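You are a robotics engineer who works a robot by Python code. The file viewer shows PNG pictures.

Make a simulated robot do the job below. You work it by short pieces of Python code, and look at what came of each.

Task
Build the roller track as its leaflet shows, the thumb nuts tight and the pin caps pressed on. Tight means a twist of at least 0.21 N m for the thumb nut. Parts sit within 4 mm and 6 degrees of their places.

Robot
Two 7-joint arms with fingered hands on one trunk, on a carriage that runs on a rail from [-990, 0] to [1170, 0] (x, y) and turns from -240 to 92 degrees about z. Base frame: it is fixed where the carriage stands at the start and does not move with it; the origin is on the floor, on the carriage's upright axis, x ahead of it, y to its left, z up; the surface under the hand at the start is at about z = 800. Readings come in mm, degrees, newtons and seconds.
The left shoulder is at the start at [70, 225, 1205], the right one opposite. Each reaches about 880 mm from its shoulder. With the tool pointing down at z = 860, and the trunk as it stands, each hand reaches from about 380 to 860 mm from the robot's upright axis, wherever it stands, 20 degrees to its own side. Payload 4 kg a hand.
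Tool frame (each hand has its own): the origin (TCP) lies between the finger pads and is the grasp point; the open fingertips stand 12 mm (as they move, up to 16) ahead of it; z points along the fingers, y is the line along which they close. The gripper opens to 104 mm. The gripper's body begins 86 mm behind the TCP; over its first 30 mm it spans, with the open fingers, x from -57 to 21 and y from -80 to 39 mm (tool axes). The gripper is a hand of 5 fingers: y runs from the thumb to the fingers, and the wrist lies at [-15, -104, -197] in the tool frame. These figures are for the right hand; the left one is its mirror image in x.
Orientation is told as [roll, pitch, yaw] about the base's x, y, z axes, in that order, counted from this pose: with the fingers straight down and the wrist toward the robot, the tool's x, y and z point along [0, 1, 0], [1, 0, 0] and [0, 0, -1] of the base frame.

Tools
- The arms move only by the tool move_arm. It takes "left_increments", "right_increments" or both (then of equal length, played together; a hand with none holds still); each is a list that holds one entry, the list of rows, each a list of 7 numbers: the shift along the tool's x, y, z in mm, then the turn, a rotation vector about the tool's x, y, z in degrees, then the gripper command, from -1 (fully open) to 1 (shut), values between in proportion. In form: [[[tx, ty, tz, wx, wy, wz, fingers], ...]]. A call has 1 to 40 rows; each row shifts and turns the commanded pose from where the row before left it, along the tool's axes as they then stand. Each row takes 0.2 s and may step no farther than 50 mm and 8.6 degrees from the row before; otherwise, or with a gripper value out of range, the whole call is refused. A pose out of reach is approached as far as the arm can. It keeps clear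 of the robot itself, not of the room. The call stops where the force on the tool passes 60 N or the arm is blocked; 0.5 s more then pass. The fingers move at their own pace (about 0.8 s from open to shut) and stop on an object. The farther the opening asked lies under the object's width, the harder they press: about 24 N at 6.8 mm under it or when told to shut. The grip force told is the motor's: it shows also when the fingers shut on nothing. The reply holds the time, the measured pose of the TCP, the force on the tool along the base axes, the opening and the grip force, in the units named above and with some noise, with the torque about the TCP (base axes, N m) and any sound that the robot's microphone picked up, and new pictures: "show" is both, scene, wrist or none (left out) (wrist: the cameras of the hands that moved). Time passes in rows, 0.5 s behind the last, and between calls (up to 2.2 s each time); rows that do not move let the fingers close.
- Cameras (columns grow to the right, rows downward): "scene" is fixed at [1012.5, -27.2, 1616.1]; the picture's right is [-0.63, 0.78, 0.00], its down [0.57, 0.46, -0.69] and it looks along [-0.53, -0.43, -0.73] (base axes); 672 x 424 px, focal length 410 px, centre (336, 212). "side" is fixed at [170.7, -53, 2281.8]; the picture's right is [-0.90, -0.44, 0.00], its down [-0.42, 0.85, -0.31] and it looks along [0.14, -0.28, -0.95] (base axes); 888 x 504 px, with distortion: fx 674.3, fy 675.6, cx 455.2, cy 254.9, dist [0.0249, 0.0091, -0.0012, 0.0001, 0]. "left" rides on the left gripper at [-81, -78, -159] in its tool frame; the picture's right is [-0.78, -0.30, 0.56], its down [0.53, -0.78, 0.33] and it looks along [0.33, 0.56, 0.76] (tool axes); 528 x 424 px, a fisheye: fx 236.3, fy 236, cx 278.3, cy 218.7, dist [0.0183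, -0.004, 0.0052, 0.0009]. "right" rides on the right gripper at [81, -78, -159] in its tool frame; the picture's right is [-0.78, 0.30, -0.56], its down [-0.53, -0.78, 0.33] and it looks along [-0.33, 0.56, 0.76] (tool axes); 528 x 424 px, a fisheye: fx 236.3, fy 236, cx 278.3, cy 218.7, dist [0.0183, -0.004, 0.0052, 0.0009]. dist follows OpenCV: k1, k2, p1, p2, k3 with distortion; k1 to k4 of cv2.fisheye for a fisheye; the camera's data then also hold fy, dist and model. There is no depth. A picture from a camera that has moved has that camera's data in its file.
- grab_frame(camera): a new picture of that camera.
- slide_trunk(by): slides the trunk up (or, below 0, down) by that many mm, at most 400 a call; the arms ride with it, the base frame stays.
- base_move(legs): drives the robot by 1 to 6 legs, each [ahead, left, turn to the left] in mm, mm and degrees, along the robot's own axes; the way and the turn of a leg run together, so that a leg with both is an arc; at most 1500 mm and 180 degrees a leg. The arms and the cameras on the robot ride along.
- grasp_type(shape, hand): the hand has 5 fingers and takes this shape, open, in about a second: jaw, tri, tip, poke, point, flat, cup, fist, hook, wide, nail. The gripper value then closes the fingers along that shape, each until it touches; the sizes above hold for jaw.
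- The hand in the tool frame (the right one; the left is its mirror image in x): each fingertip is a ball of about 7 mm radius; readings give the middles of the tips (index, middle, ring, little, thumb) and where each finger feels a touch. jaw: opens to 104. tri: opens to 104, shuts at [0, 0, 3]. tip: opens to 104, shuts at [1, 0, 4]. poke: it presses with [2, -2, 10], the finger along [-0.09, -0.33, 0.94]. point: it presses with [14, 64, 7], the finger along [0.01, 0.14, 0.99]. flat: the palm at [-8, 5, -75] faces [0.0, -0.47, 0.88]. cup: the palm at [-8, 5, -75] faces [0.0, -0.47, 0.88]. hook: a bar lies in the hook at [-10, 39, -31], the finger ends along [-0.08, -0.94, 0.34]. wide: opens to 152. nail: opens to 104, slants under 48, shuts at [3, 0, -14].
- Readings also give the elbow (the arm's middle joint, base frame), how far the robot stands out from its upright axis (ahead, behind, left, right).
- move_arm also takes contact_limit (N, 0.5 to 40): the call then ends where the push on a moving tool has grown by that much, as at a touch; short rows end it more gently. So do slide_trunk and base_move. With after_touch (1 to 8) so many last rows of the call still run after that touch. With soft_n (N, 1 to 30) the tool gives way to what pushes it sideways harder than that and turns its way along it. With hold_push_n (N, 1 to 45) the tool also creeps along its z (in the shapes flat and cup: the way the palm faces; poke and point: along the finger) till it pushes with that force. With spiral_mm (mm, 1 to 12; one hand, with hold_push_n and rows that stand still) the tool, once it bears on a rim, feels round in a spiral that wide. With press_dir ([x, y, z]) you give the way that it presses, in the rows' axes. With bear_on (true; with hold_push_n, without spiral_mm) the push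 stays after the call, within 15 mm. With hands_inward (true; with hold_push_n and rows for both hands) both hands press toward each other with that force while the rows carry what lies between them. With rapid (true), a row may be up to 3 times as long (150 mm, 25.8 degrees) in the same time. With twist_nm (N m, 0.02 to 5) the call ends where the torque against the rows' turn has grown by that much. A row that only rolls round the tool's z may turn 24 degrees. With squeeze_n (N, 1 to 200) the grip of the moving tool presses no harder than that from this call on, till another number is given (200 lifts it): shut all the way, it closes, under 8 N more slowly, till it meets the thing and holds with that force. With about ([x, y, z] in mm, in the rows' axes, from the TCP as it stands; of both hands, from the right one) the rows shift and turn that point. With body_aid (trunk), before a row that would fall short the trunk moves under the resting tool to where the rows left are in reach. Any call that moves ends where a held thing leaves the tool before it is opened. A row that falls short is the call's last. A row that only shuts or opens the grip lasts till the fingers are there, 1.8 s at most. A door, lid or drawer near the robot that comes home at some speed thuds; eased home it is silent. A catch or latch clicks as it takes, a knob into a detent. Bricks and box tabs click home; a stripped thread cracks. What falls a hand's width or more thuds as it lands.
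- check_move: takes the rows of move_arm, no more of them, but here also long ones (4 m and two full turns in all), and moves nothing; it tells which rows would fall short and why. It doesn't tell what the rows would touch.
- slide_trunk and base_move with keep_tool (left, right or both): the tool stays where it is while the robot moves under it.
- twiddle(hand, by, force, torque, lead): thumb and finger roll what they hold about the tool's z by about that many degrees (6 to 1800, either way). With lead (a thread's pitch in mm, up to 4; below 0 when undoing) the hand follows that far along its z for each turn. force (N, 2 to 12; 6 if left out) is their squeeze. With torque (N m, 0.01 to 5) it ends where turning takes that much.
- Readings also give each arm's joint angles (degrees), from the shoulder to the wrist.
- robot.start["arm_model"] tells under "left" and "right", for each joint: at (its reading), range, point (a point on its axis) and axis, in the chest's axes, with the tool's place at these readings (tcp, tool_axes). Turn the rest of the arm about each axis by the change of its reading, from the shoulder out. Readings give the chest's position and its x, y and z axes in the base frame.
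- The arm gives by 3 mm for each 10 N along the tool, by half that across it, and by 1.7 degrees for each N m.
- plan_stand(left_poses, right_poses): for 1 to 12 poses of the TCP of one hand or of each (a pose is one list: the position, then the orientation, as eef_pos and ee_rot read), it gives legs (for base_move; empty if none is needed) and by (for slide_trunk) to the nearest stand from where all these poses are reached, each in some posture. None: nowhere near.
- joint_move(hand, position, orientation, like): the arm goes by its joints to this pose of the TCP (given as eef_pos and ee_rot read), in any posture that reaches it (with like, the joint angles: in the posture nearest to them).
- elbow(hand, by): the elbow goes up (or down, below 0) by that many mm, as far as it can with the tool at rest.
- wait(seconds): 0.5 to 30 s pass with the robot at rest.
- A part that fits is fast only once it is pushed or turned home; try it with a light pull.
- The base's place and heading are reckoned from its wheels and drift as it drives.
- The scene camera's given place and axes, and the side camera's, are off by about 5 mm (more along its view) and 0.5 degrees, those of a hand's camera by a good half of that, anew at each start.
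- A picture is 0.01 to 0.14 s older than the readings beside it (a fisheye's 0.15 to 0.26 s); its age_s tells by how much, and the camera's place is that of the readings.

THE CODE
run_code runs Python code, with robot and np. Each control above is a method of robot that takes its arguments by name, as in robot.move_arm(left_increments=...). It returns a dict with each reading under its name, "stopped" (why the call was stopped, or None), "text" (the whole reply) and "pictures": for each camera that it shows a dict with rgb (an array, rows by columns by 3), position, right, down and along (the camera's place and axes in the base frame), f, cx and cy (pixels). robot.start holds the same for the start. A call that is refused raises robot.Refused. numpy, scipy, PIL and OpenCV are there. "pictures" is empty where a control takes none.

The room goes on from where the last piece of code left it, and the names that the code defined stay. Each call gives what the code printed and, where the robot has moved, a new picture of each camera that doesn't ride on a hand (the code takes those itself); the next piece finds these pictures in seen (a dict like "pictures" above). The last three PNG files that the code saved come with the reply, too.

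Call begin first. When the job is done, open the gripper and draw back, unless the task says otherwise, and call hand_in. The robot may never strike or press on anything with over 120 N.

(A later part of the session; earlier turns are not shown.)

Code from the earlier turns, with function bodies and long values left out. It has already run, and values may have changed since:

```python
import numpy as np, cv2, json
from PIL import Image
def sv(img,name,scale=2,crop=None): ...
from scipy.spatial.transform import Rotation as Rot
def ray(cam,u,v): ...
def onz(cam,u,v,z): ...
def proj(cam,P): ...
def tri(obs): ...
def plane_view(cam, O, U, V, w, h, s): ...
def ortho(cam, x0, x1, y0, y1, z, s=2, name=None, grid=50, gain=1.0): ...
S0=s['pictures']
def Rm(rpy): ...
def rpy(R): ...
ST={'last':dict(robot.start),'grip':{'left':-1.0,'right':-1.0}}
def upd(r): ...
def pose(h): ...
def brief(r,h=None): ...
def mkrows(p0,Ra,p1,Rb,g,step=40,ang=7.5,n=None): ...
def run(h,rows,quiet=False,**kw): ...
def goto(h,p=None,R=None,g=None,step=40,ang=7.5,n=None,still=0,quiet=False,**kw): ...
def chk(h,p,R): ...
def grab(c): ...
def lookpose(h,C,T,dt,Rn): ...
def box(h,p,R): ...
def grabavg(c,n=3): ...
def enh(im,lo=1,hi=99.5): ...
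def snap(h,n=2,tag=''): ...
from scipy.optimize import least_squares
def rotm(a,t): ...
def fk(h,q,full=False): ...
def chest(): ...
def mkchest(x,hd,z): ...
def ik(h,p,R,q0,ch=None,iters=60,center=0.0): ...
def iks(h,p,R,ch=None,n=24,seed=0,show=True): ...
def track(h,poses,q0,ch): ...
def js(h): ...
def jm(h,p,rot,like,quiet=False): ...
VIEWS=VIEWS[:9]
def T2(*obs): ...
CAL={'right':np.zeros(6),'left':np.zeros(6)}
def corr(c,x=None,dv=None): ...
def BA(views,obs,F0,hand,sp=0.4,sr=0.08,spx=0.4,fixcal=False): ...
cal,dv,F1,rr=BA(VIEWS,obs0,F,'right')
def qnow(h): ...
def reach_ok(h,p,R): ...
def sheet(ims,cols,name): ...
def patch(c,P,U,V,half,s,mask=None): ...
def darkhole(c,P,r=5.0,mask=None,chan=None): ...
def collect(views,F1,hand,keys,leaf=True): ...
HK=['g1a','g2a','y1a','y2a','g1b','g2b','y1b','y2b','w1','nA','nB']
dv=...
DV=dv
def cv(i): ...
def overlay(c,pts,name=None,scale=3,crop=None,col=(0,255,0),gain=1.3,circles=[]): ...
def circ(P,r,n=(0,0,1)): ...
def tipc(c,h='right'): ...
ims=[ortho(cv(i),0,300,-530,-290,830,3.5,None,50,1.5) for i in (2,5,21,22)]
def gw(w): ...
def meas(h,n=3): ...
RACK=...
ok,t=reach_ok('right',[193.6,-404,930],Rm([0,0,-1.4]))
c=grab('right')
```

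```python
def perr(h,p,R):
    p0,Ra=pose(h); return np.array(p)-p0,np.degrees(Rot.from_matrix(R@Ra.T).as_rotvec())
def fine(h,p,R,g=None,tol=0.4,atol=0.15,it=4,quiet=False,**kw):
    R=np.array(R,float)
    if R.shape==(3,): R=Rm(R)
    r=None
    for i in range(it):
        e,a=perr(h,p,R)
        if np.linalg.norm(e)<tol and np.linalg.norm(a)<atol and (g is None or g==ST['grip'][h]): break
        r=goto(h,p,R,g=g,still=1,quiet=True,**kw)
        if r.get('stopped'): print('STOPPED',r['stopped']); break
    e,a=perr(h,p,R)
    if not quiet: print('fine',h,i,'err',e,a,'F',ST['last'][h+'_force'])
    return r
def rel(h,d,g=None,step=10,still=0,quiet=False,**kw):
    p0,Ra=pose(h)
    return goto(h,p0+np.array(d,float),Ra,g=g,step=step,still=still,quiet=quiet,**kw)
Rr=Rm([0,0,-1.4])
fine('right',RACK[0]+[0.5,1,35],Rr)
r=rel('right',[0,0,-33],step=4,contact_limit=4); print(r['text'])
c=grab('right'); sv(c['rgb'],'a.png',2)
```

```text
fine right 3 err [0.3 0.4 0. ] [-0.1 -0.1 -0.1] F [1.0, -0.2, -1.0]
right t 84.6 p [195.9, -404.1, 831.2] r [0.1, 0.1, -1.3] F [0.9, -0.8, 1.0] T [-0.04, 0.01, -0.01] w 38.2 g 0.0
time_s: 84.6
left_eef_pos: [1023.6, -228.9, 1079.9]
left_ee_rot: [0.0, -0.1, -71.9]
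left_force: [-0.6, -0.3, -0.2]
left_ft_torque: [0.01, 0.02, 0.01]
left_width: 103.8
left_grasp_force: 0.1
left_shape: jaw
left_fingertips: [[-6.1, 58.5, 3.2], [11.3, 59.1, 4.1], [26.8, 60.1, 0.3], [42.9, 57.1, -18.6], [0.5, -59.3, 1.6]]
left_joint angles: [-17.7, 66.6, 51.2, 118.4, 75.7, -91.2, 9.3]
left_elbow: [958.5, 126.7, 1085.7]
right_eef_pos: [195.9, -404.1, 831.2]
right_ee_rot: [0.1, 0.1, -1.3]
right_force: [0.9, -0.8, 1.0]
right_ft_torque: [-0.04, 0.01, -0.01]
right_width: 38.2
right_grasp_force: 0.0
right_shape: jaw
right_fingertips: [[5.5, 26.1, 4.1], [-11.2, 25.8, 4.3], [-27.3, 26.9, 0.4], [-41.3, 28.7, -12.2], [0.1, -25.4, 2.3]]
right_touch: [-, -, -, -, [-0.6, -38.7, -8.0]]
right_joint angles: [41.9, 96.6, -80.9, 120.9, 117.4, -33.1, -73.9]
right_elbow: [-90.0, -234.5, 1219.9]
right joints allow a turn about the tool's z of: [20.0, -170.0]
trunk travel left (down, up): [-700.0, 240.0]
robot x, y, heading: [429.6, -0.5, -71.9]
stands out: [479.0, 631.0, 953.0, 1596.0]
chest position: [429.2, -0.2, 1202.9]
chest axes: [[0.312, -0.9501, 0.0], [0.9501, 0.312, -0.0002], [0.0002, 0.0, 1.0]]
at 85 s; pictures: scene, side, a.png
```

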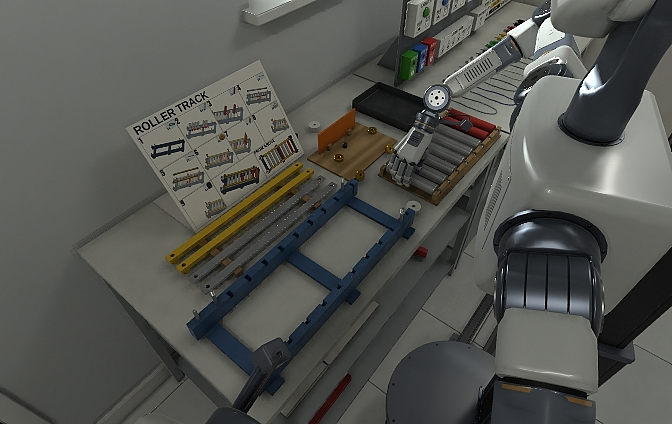

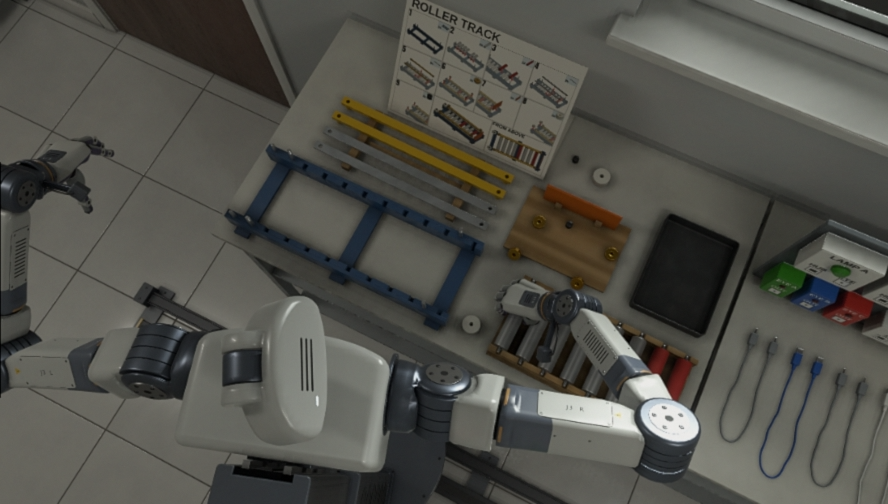

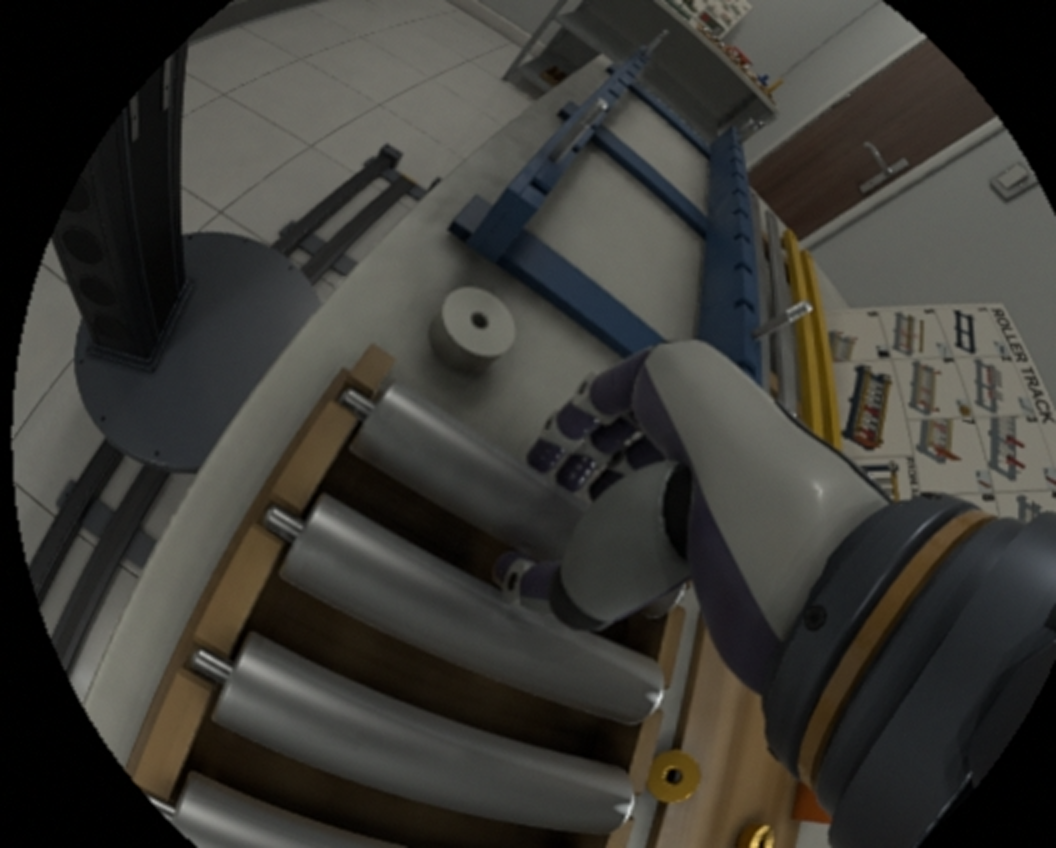

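```python
def hs(h='right'):
    L=ST['last']; print('  tips',L[h+'_fingertips'],'touch',L.get(h+'_touch'))
def upd(r):
    for k in [k for k in ST['last'] if k.endswith('_touch')]:
        if k[:-6]+'_eef_pos' in r: ST['last'].pop(k)
    for k,v in r.items():
        if k!='pictures': ST['last'][k]=v
    return r
def grip(h,g,n=2,quiet=False,**kw): return run(h,[[0,0,0,0,0,0,float(g)]]*n,quiet,**kw)
r=grip('right',gw(20),3); hs()
cg=snap('right',tag='grip1')
r=rel('right',[0,0,25],step=5,still=2); hs()
r=rel('right',[0,0,75],step=20,still=3); hs()
ch1=snap('right',tag='held1'); sv(ch1['rgb'],'a.png',2)
```

```text
right t 85.9 p [194.3, -404.1, 830.6] r [0.0, 0.1, -1.0] F [-2.1, 0.2, -0.7] T [-0.03, 0.02, 0.18] w 24.1 g 16.9
  tips [[5.1, 19.9, 4.1], [-12.3, 20.4, 3.6], [-27.3, 19.9, 0.3], [-42.6, 16.5, -12.3], [0.2, -20.4, 2.8]] touch [[5.0, 14.9, 2.0], [-11.6, 14.7, 1.8], [-28.4, 14.9, 0.5], [-43.4, 12.9, -10.2], [-0.7, -16.3, 2.3]]
right t 87.5 p [194.9, -402.4, 856.4] r [0.2, 0.0, -1.2] F [-0.1, 0.6, -1.5] T [-0.04, 0.01, -0.01] w 24.1 g 15.5
  tips [[5.8, 19.7, 4.1], [-10.5, 19.7, 4.3], [-27.3, 19.9, 0.3], [-42.4, 16.9, -12.0], [0.6, -21.1, 3.4]] touch [[6.2, 16.4, 2.4], [-11.5, 15.2, 2.5], [-28.2, 13.7, 0.2], None, [0.5, -16.8, 1.4]]
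right t 89.0 p [194.6, -404.6, 930.5] r [0.2, 0.0, -1.2] F [0.8, -0.4, -2.7] T [-0.01, 0.01, 0.02] w 24.1 g 14.8
  tips [[4.9, 19.8, 4.6], [-10.5, 19.7, 4.3], [-27.3, 19.9, 0.3], [-41.7, 16.4, -12.7], [0.3, -21.2, 2.9]] touch [[5.7, 16.2, 2.1], [-10.6, 15.4, 3.0], [-28.2, 15.2, -0.3], None, [-0.2, -15.6, 2.2]]
at 89 s; pictures: scene, side, a.png
```

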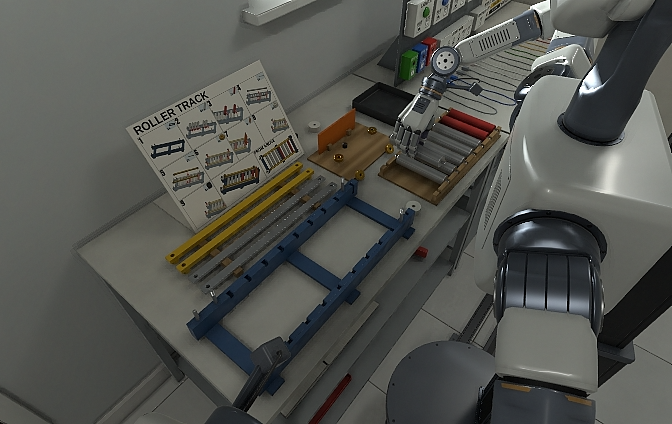

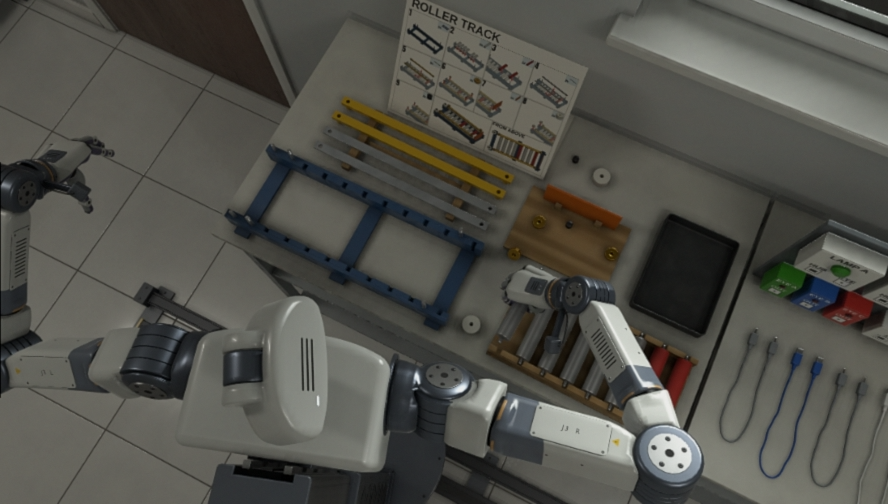

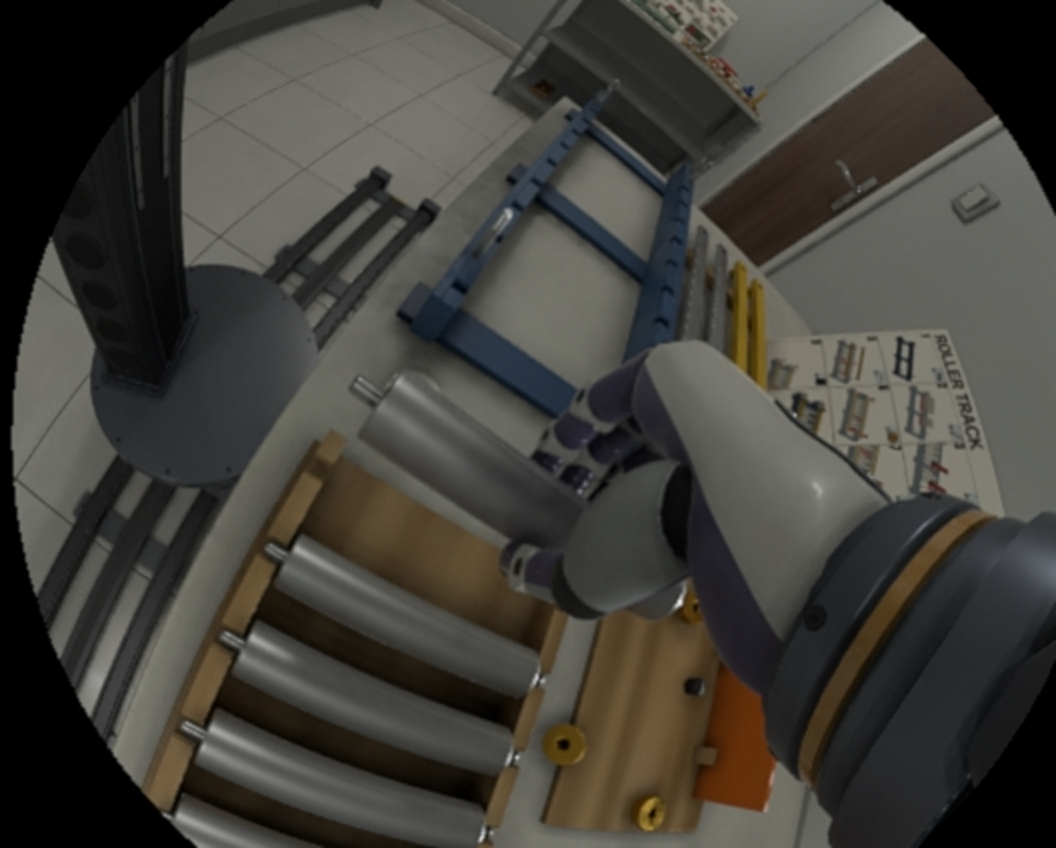

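```python
def cyl_lines(c,C,a,r,t0,t1):
    a=np.array(a,float); a/=np.linalg.norm(a); C=np.array(C,float)
    d=c['position']-C; d-=a*(d@a); D=np.linalg.norm(d); e1=d/D; e2=np.cross(a,e1); ca=r/D; sa=np.sqrt(1-ca*ca)
    t=np.linspace(t0,t1,20)[:,None]
    return [C+a*t+r*(ca*e1+s*sa*e2) for s in(1,-1)]+[circ(C+a*t0,r,a),circ(C+a*t1,r,a)]
def roller_model(c,C,a,L=78,La=90):
    return cyl_lines(c,C,a,16,-L,L)+cyl_lines(c,C,a,4,L,La)+cyl_lines(c,C,a,4,-La,-L)
c=corr(cg); ax=np.array([0.025,1,0])
i1=overlay(c,roller_model(c,RACK[0],ax)+roller_model(c,RACK[1],ax)+roller_model(c,RACK[2],ax),None,4,(90,160,360,400))
c=corr(ch1); i2=overlay(c,roller_model(c,c['tcp']+c['R']@[0,-0.5,2],c['R'][:,0]),None,5,(160,170,360,320))
Image.fromarray(i1).save('a.png'); Image.fromarray(i2).save('b.png')
```

```text
at 89 s; pictures: a.png, b.png
```

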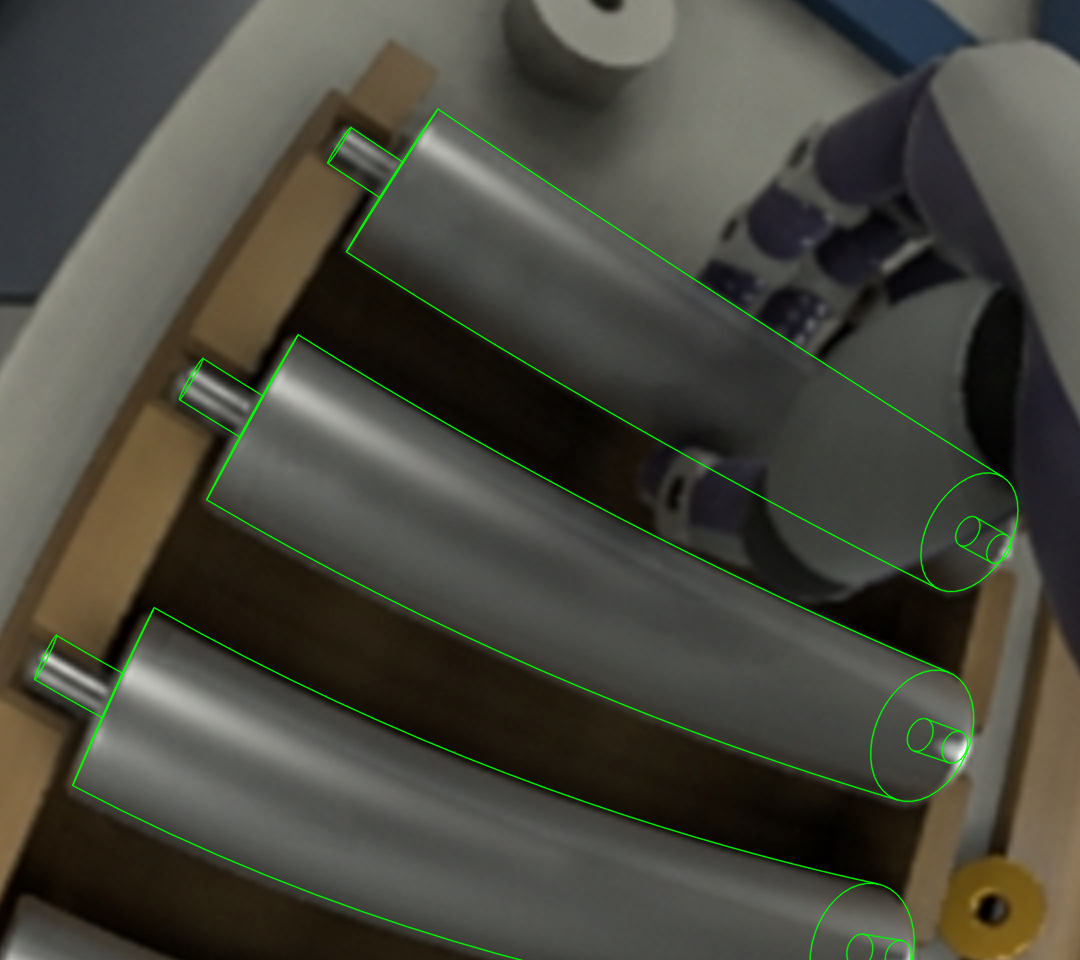

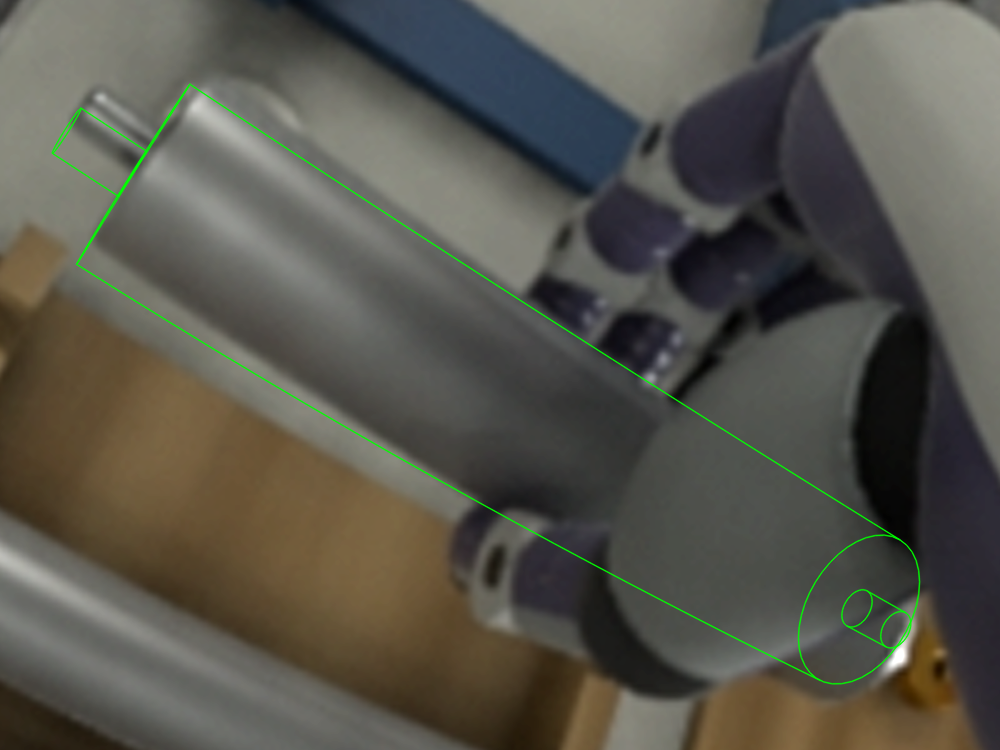

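```python
SLX=[775.0-51.7*i for i in range(8)]; FY=-416.2
def path(h,pts,g=None,step=40,still=1,check=True,quiet=False,**kw):
    p0,Ra=pose(h); rows=[]
    if g is None: g=ST['grip'][h]
    for p,R in pts:
        R=np.array(R,float)
        if R.shape==(3,): R=Rm(R)
        rows+=mkrows(p0,Ra,p,R,g,step); p0=np.array(p,float); Ra=R
    if check and len(rows)<=40:
        t=robot.check_move(**{h+'_increments':[rows]})['text']
        if not t.startswith('every row is in reach'): print('NOT RUN:',t); return None
    return run(h,rows+[[0,0,0,0,0,0,float(g)]]*still,quiet,**kw)
r=path('right',[([195,-420,950],[0,0,0]),([450,-440,950],[0,0,2]),([775,FY,950],[0,0,3])],step=30); js('right'); hs()
```

```text
right t 93.9 p [772.7, -415.5, 950.3] r [0.0, 0.0, 2.8] F [0.1, 0.4, -1.9] T [0.0, -0.05, 0.0] w 24.9 g 15.0
right q [69.8, 0.2, -74.2, 80.6, 66.4, -64.4, 0.9] elbow [353.6, -437.0, 1093.6]
  tips [[5.8, 19.6, 2.8], [-10.5, 19.7, 4.3], [-27.3, 19.9, 0.3], [-43.2, 16.4, -12.8], [-0.9, -20.6, 3.3]] touch [[5.7, 15.7, 1.9], [-11.4, 14.8, 2.4], [-27.5, 15.1, 0.1], None, [-1.0, -15.5, 1.1]]
at 94 s; pictures: scene, side
```

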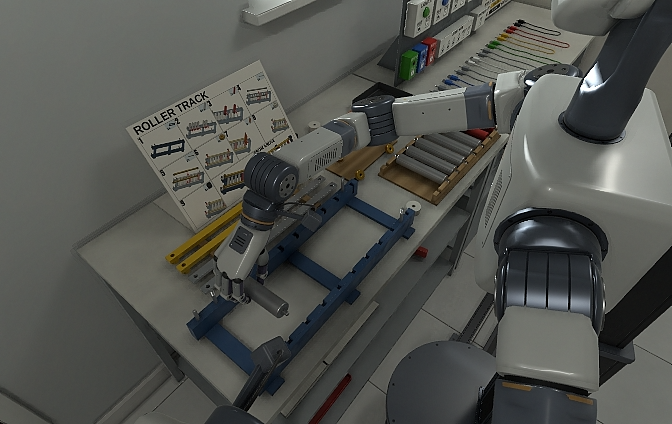

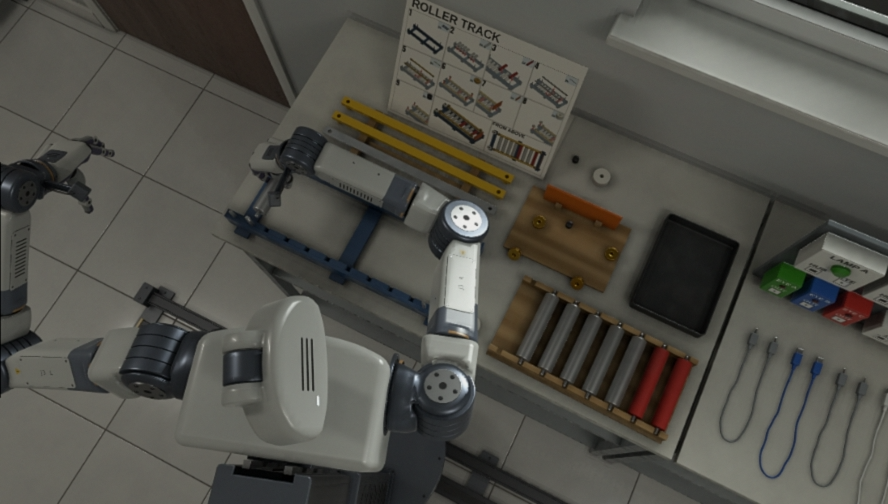

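```python
fine('right',[765,FY,900],[0,0,3])
ch2=snap('right',3,tag='held1b'); sc=grabavg('scene',4); sd=grabavg('side',3)
def inhand(c,x):
    # x: axial offset, y, z, yaw(deg, +x end toward +y), pitch(deg, +x end toward +z)
    a=np.array([1,np.tan(np.radians(x[3])),np.tan(np.radians(x[4]))]); a/=np.linalg.norm(a)
    return c['tcp']+c['R']@np.array(x[:3]),c['R']@a
c=corr(ch2); x=[0,-0.6,2.5,3,1]
C,a=inhand(c,x)
overlay(c,roller_model(c,C,a,78,90.5),'a.png',7,(160,170,360,320)); sv(c['rgb'],'b.png',7,(160,170,360,320))
_=overlay(sc,roller_model(sc,C,a,78,90.5),'c.png',9,(190,240,340,360))
```

```text
fine right 3 err [ 0.9 -1.1 -0.1] [-0.21  0.19  0.3 ] F [-0.2, 0.2, -2.2]
at 97 s; pictures: scene, side, a.png, b.png, c.png
```

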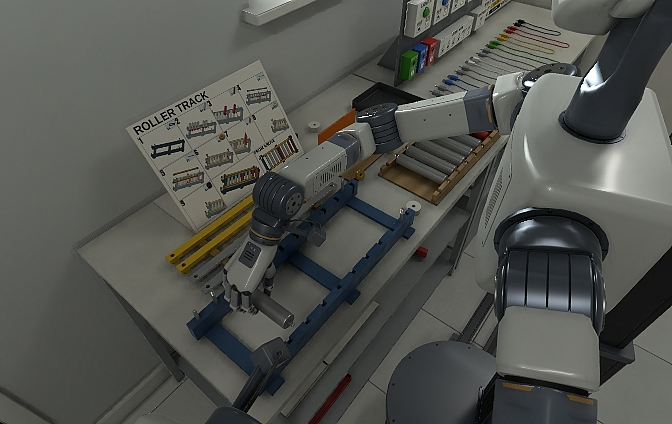

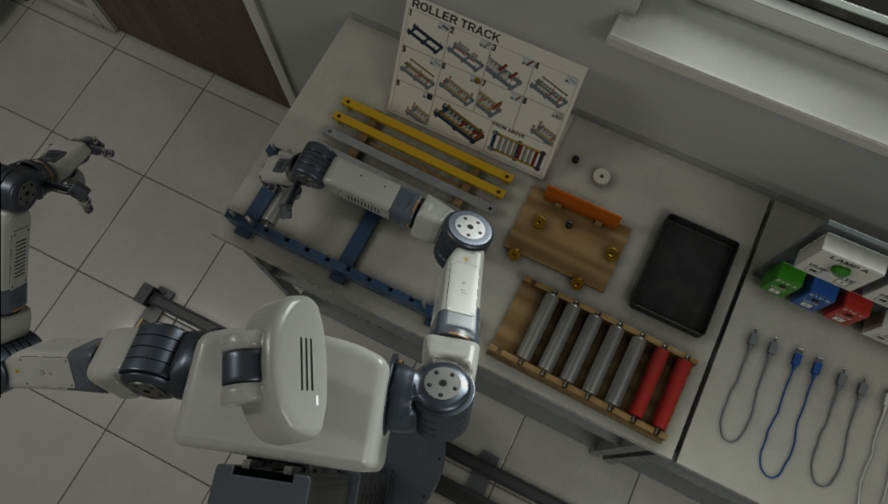

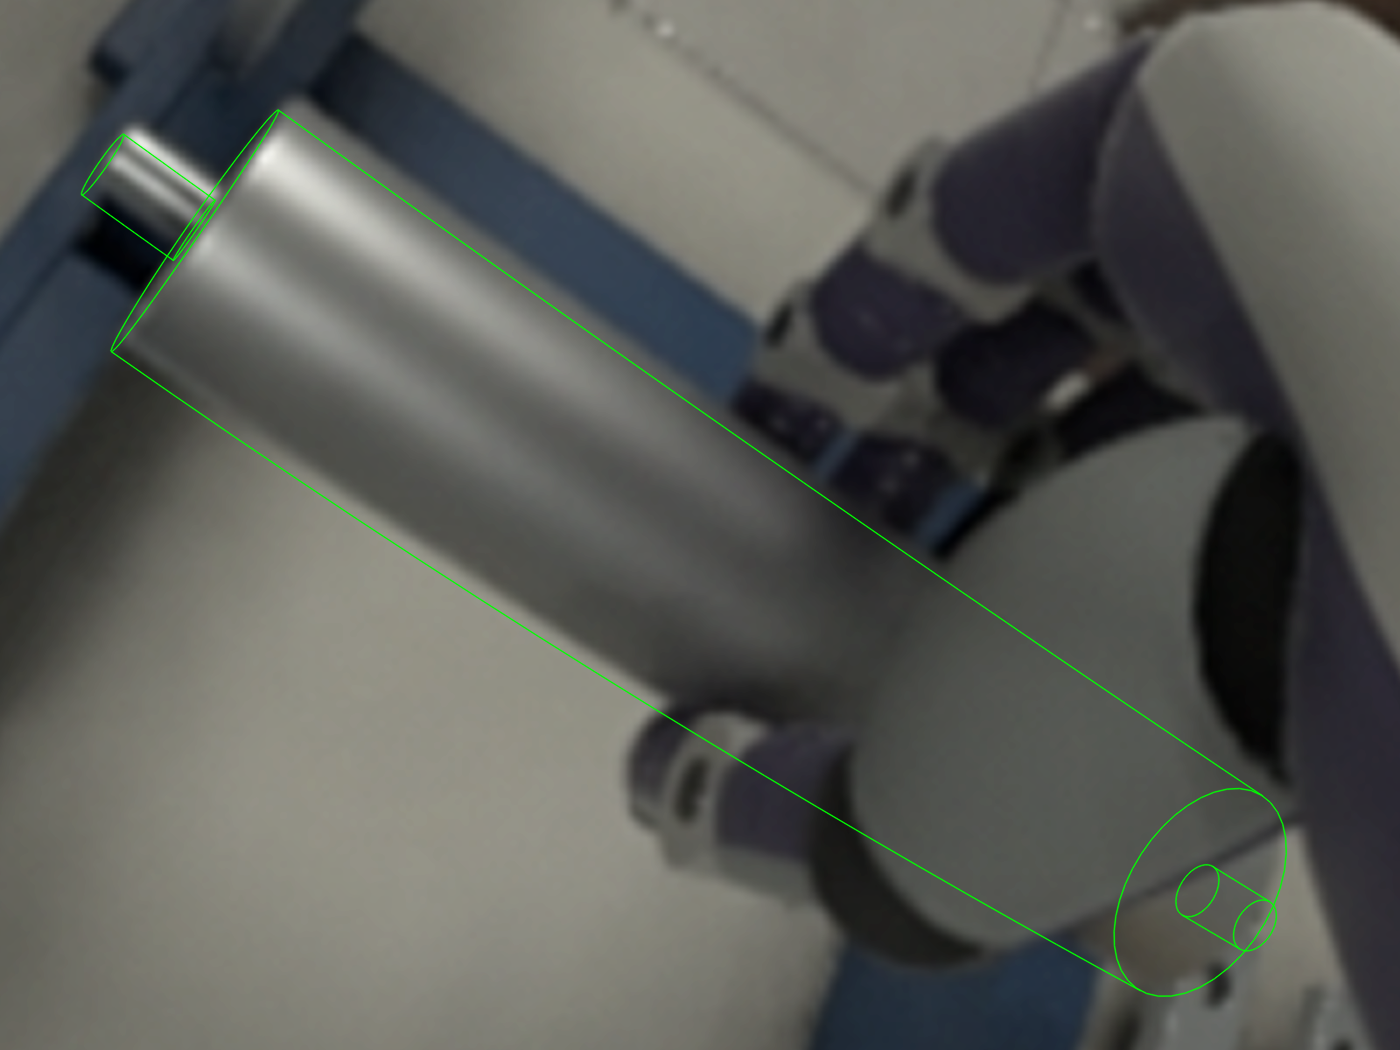

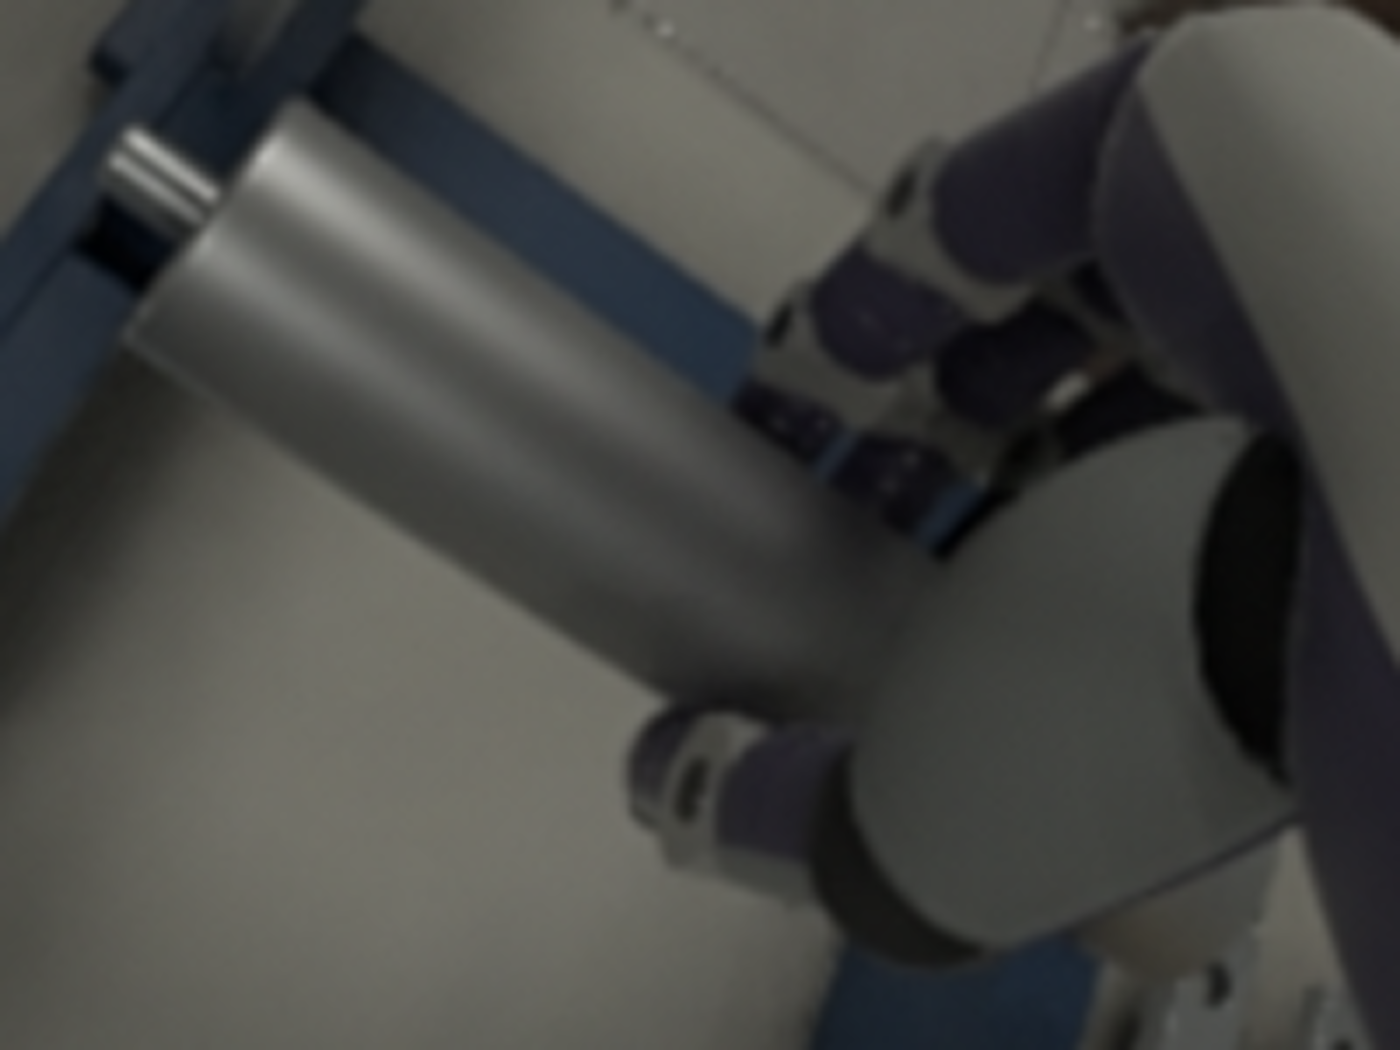

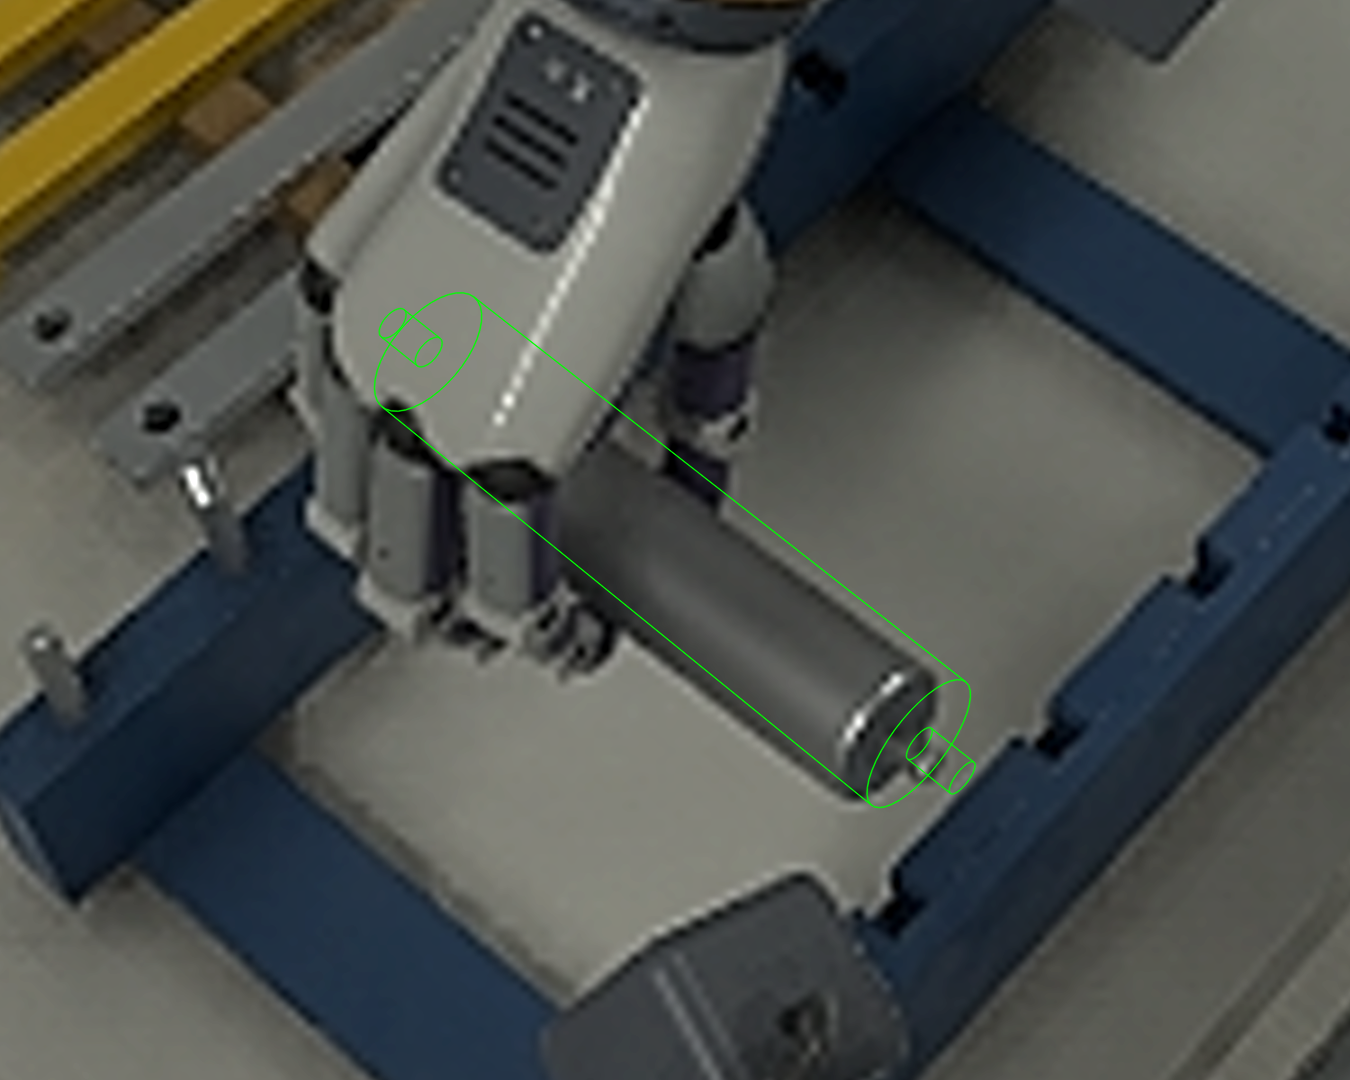

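```python
ZR=857.5
KN={k:F1[k] for k in HK}
def fitcam(c,pairs,x0=None):
    P=np.array([p for p,q in pairs]); Q=np.array([q for p,q in pairs])
    f=lambda x:np.r_[((proj(corr(c,x),P)-Q)/0.3).ravel(),x/np.array([8,8,10,.7,.7,.7])]
    s=least_squares(f,np.zeros(6) if x0 is None else x0,loss='soft_l1'); r=proj(corr(c,s.x),P)-Q
    print('cam fit',s.x,'rms',np.sqrt((r**2).mean()).round(2),'n',len(P)); return s.x,r
def up(X,Y,sc_,ox,oy): return np.array([(X+.5)/sc_-.5+ox,(Y+.5)/sc_-.5+oy])
pk={'y2b':(277,706),'y1b':(311,735),'g2b':(347,768),'g1b':(383,799),'y2a':(652,436),'y1a':(684,455),'g2a':(719,476),'g1a':(756,495),'w1':(999,559),'nB':(876,329)}
xs,r=fitcam(S0['scene'],[(KN[k],up(*v,3,80,20)) for k,v in pk.items()]); print(r.T)
pk={'y2b':(443,304),'y1b':(415,348),'g2b':(388,393),'g1b':(360,437),'w1':(813,971),'g1a':(845,672)}
xd,r=fitcam(S0['side'],[(KN[k],up(*v,3,200,0)) for k,v in pk.items()]); print(r.T)
CAL['scene']=xs; CAL['side']=xd
def cc(c,name): return corr(c,CAL[name])
def frame_model(z=ZR):
    L=[]
    for x in SLX:
        for s_ in(1,-1):
            L.append(np.array([[x-5,FY+s_*80,z],[x-5,FY+s_*92.3,z],[x+5,FY+s_*92.3,z],[x+5,FY+s_*80,z]]))
    for s_ in(1,-1): L.append(np.array([[xx,FY+s_*100,z] for xx in np.linspace(330,879,20)]))
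    return L
_=overlay(cc(S0['scene'],'scene'),frame_model()+[circ(KN[k],5) for k in KN],'a.png',6,(160,160,430,400))
_=overlay(cc(S0['side'],'side'),frame_model()+[circ(KN[k],5) for k in KN],'b.png',6,(215,90,500,340))
```

```text
cam fit [ 1.12  3.05 13.48  0.15  0.3   0.43] rms 0.35 n 10
[[ 0.16 -0.07  0.18  0.01 -0.49 -0.1  -0.18 -0.76  0.63  0.32]
 [-0.01 -0.05 -0.19  0.06 -0.14 -0.14  0.38  0.85  0.02 -0.11]]
cam fit [-2.29  0.8   3.25 -0.14  0.14  0.12] rms 0.18 n 6
[[-0.1   0.17  0.09  0.02  0.07 -0.33]
 [ 0.09 -0.29  0.12  0.02  0.24 -0.28]]
at 97 s; pictures: a.png, b.png
```

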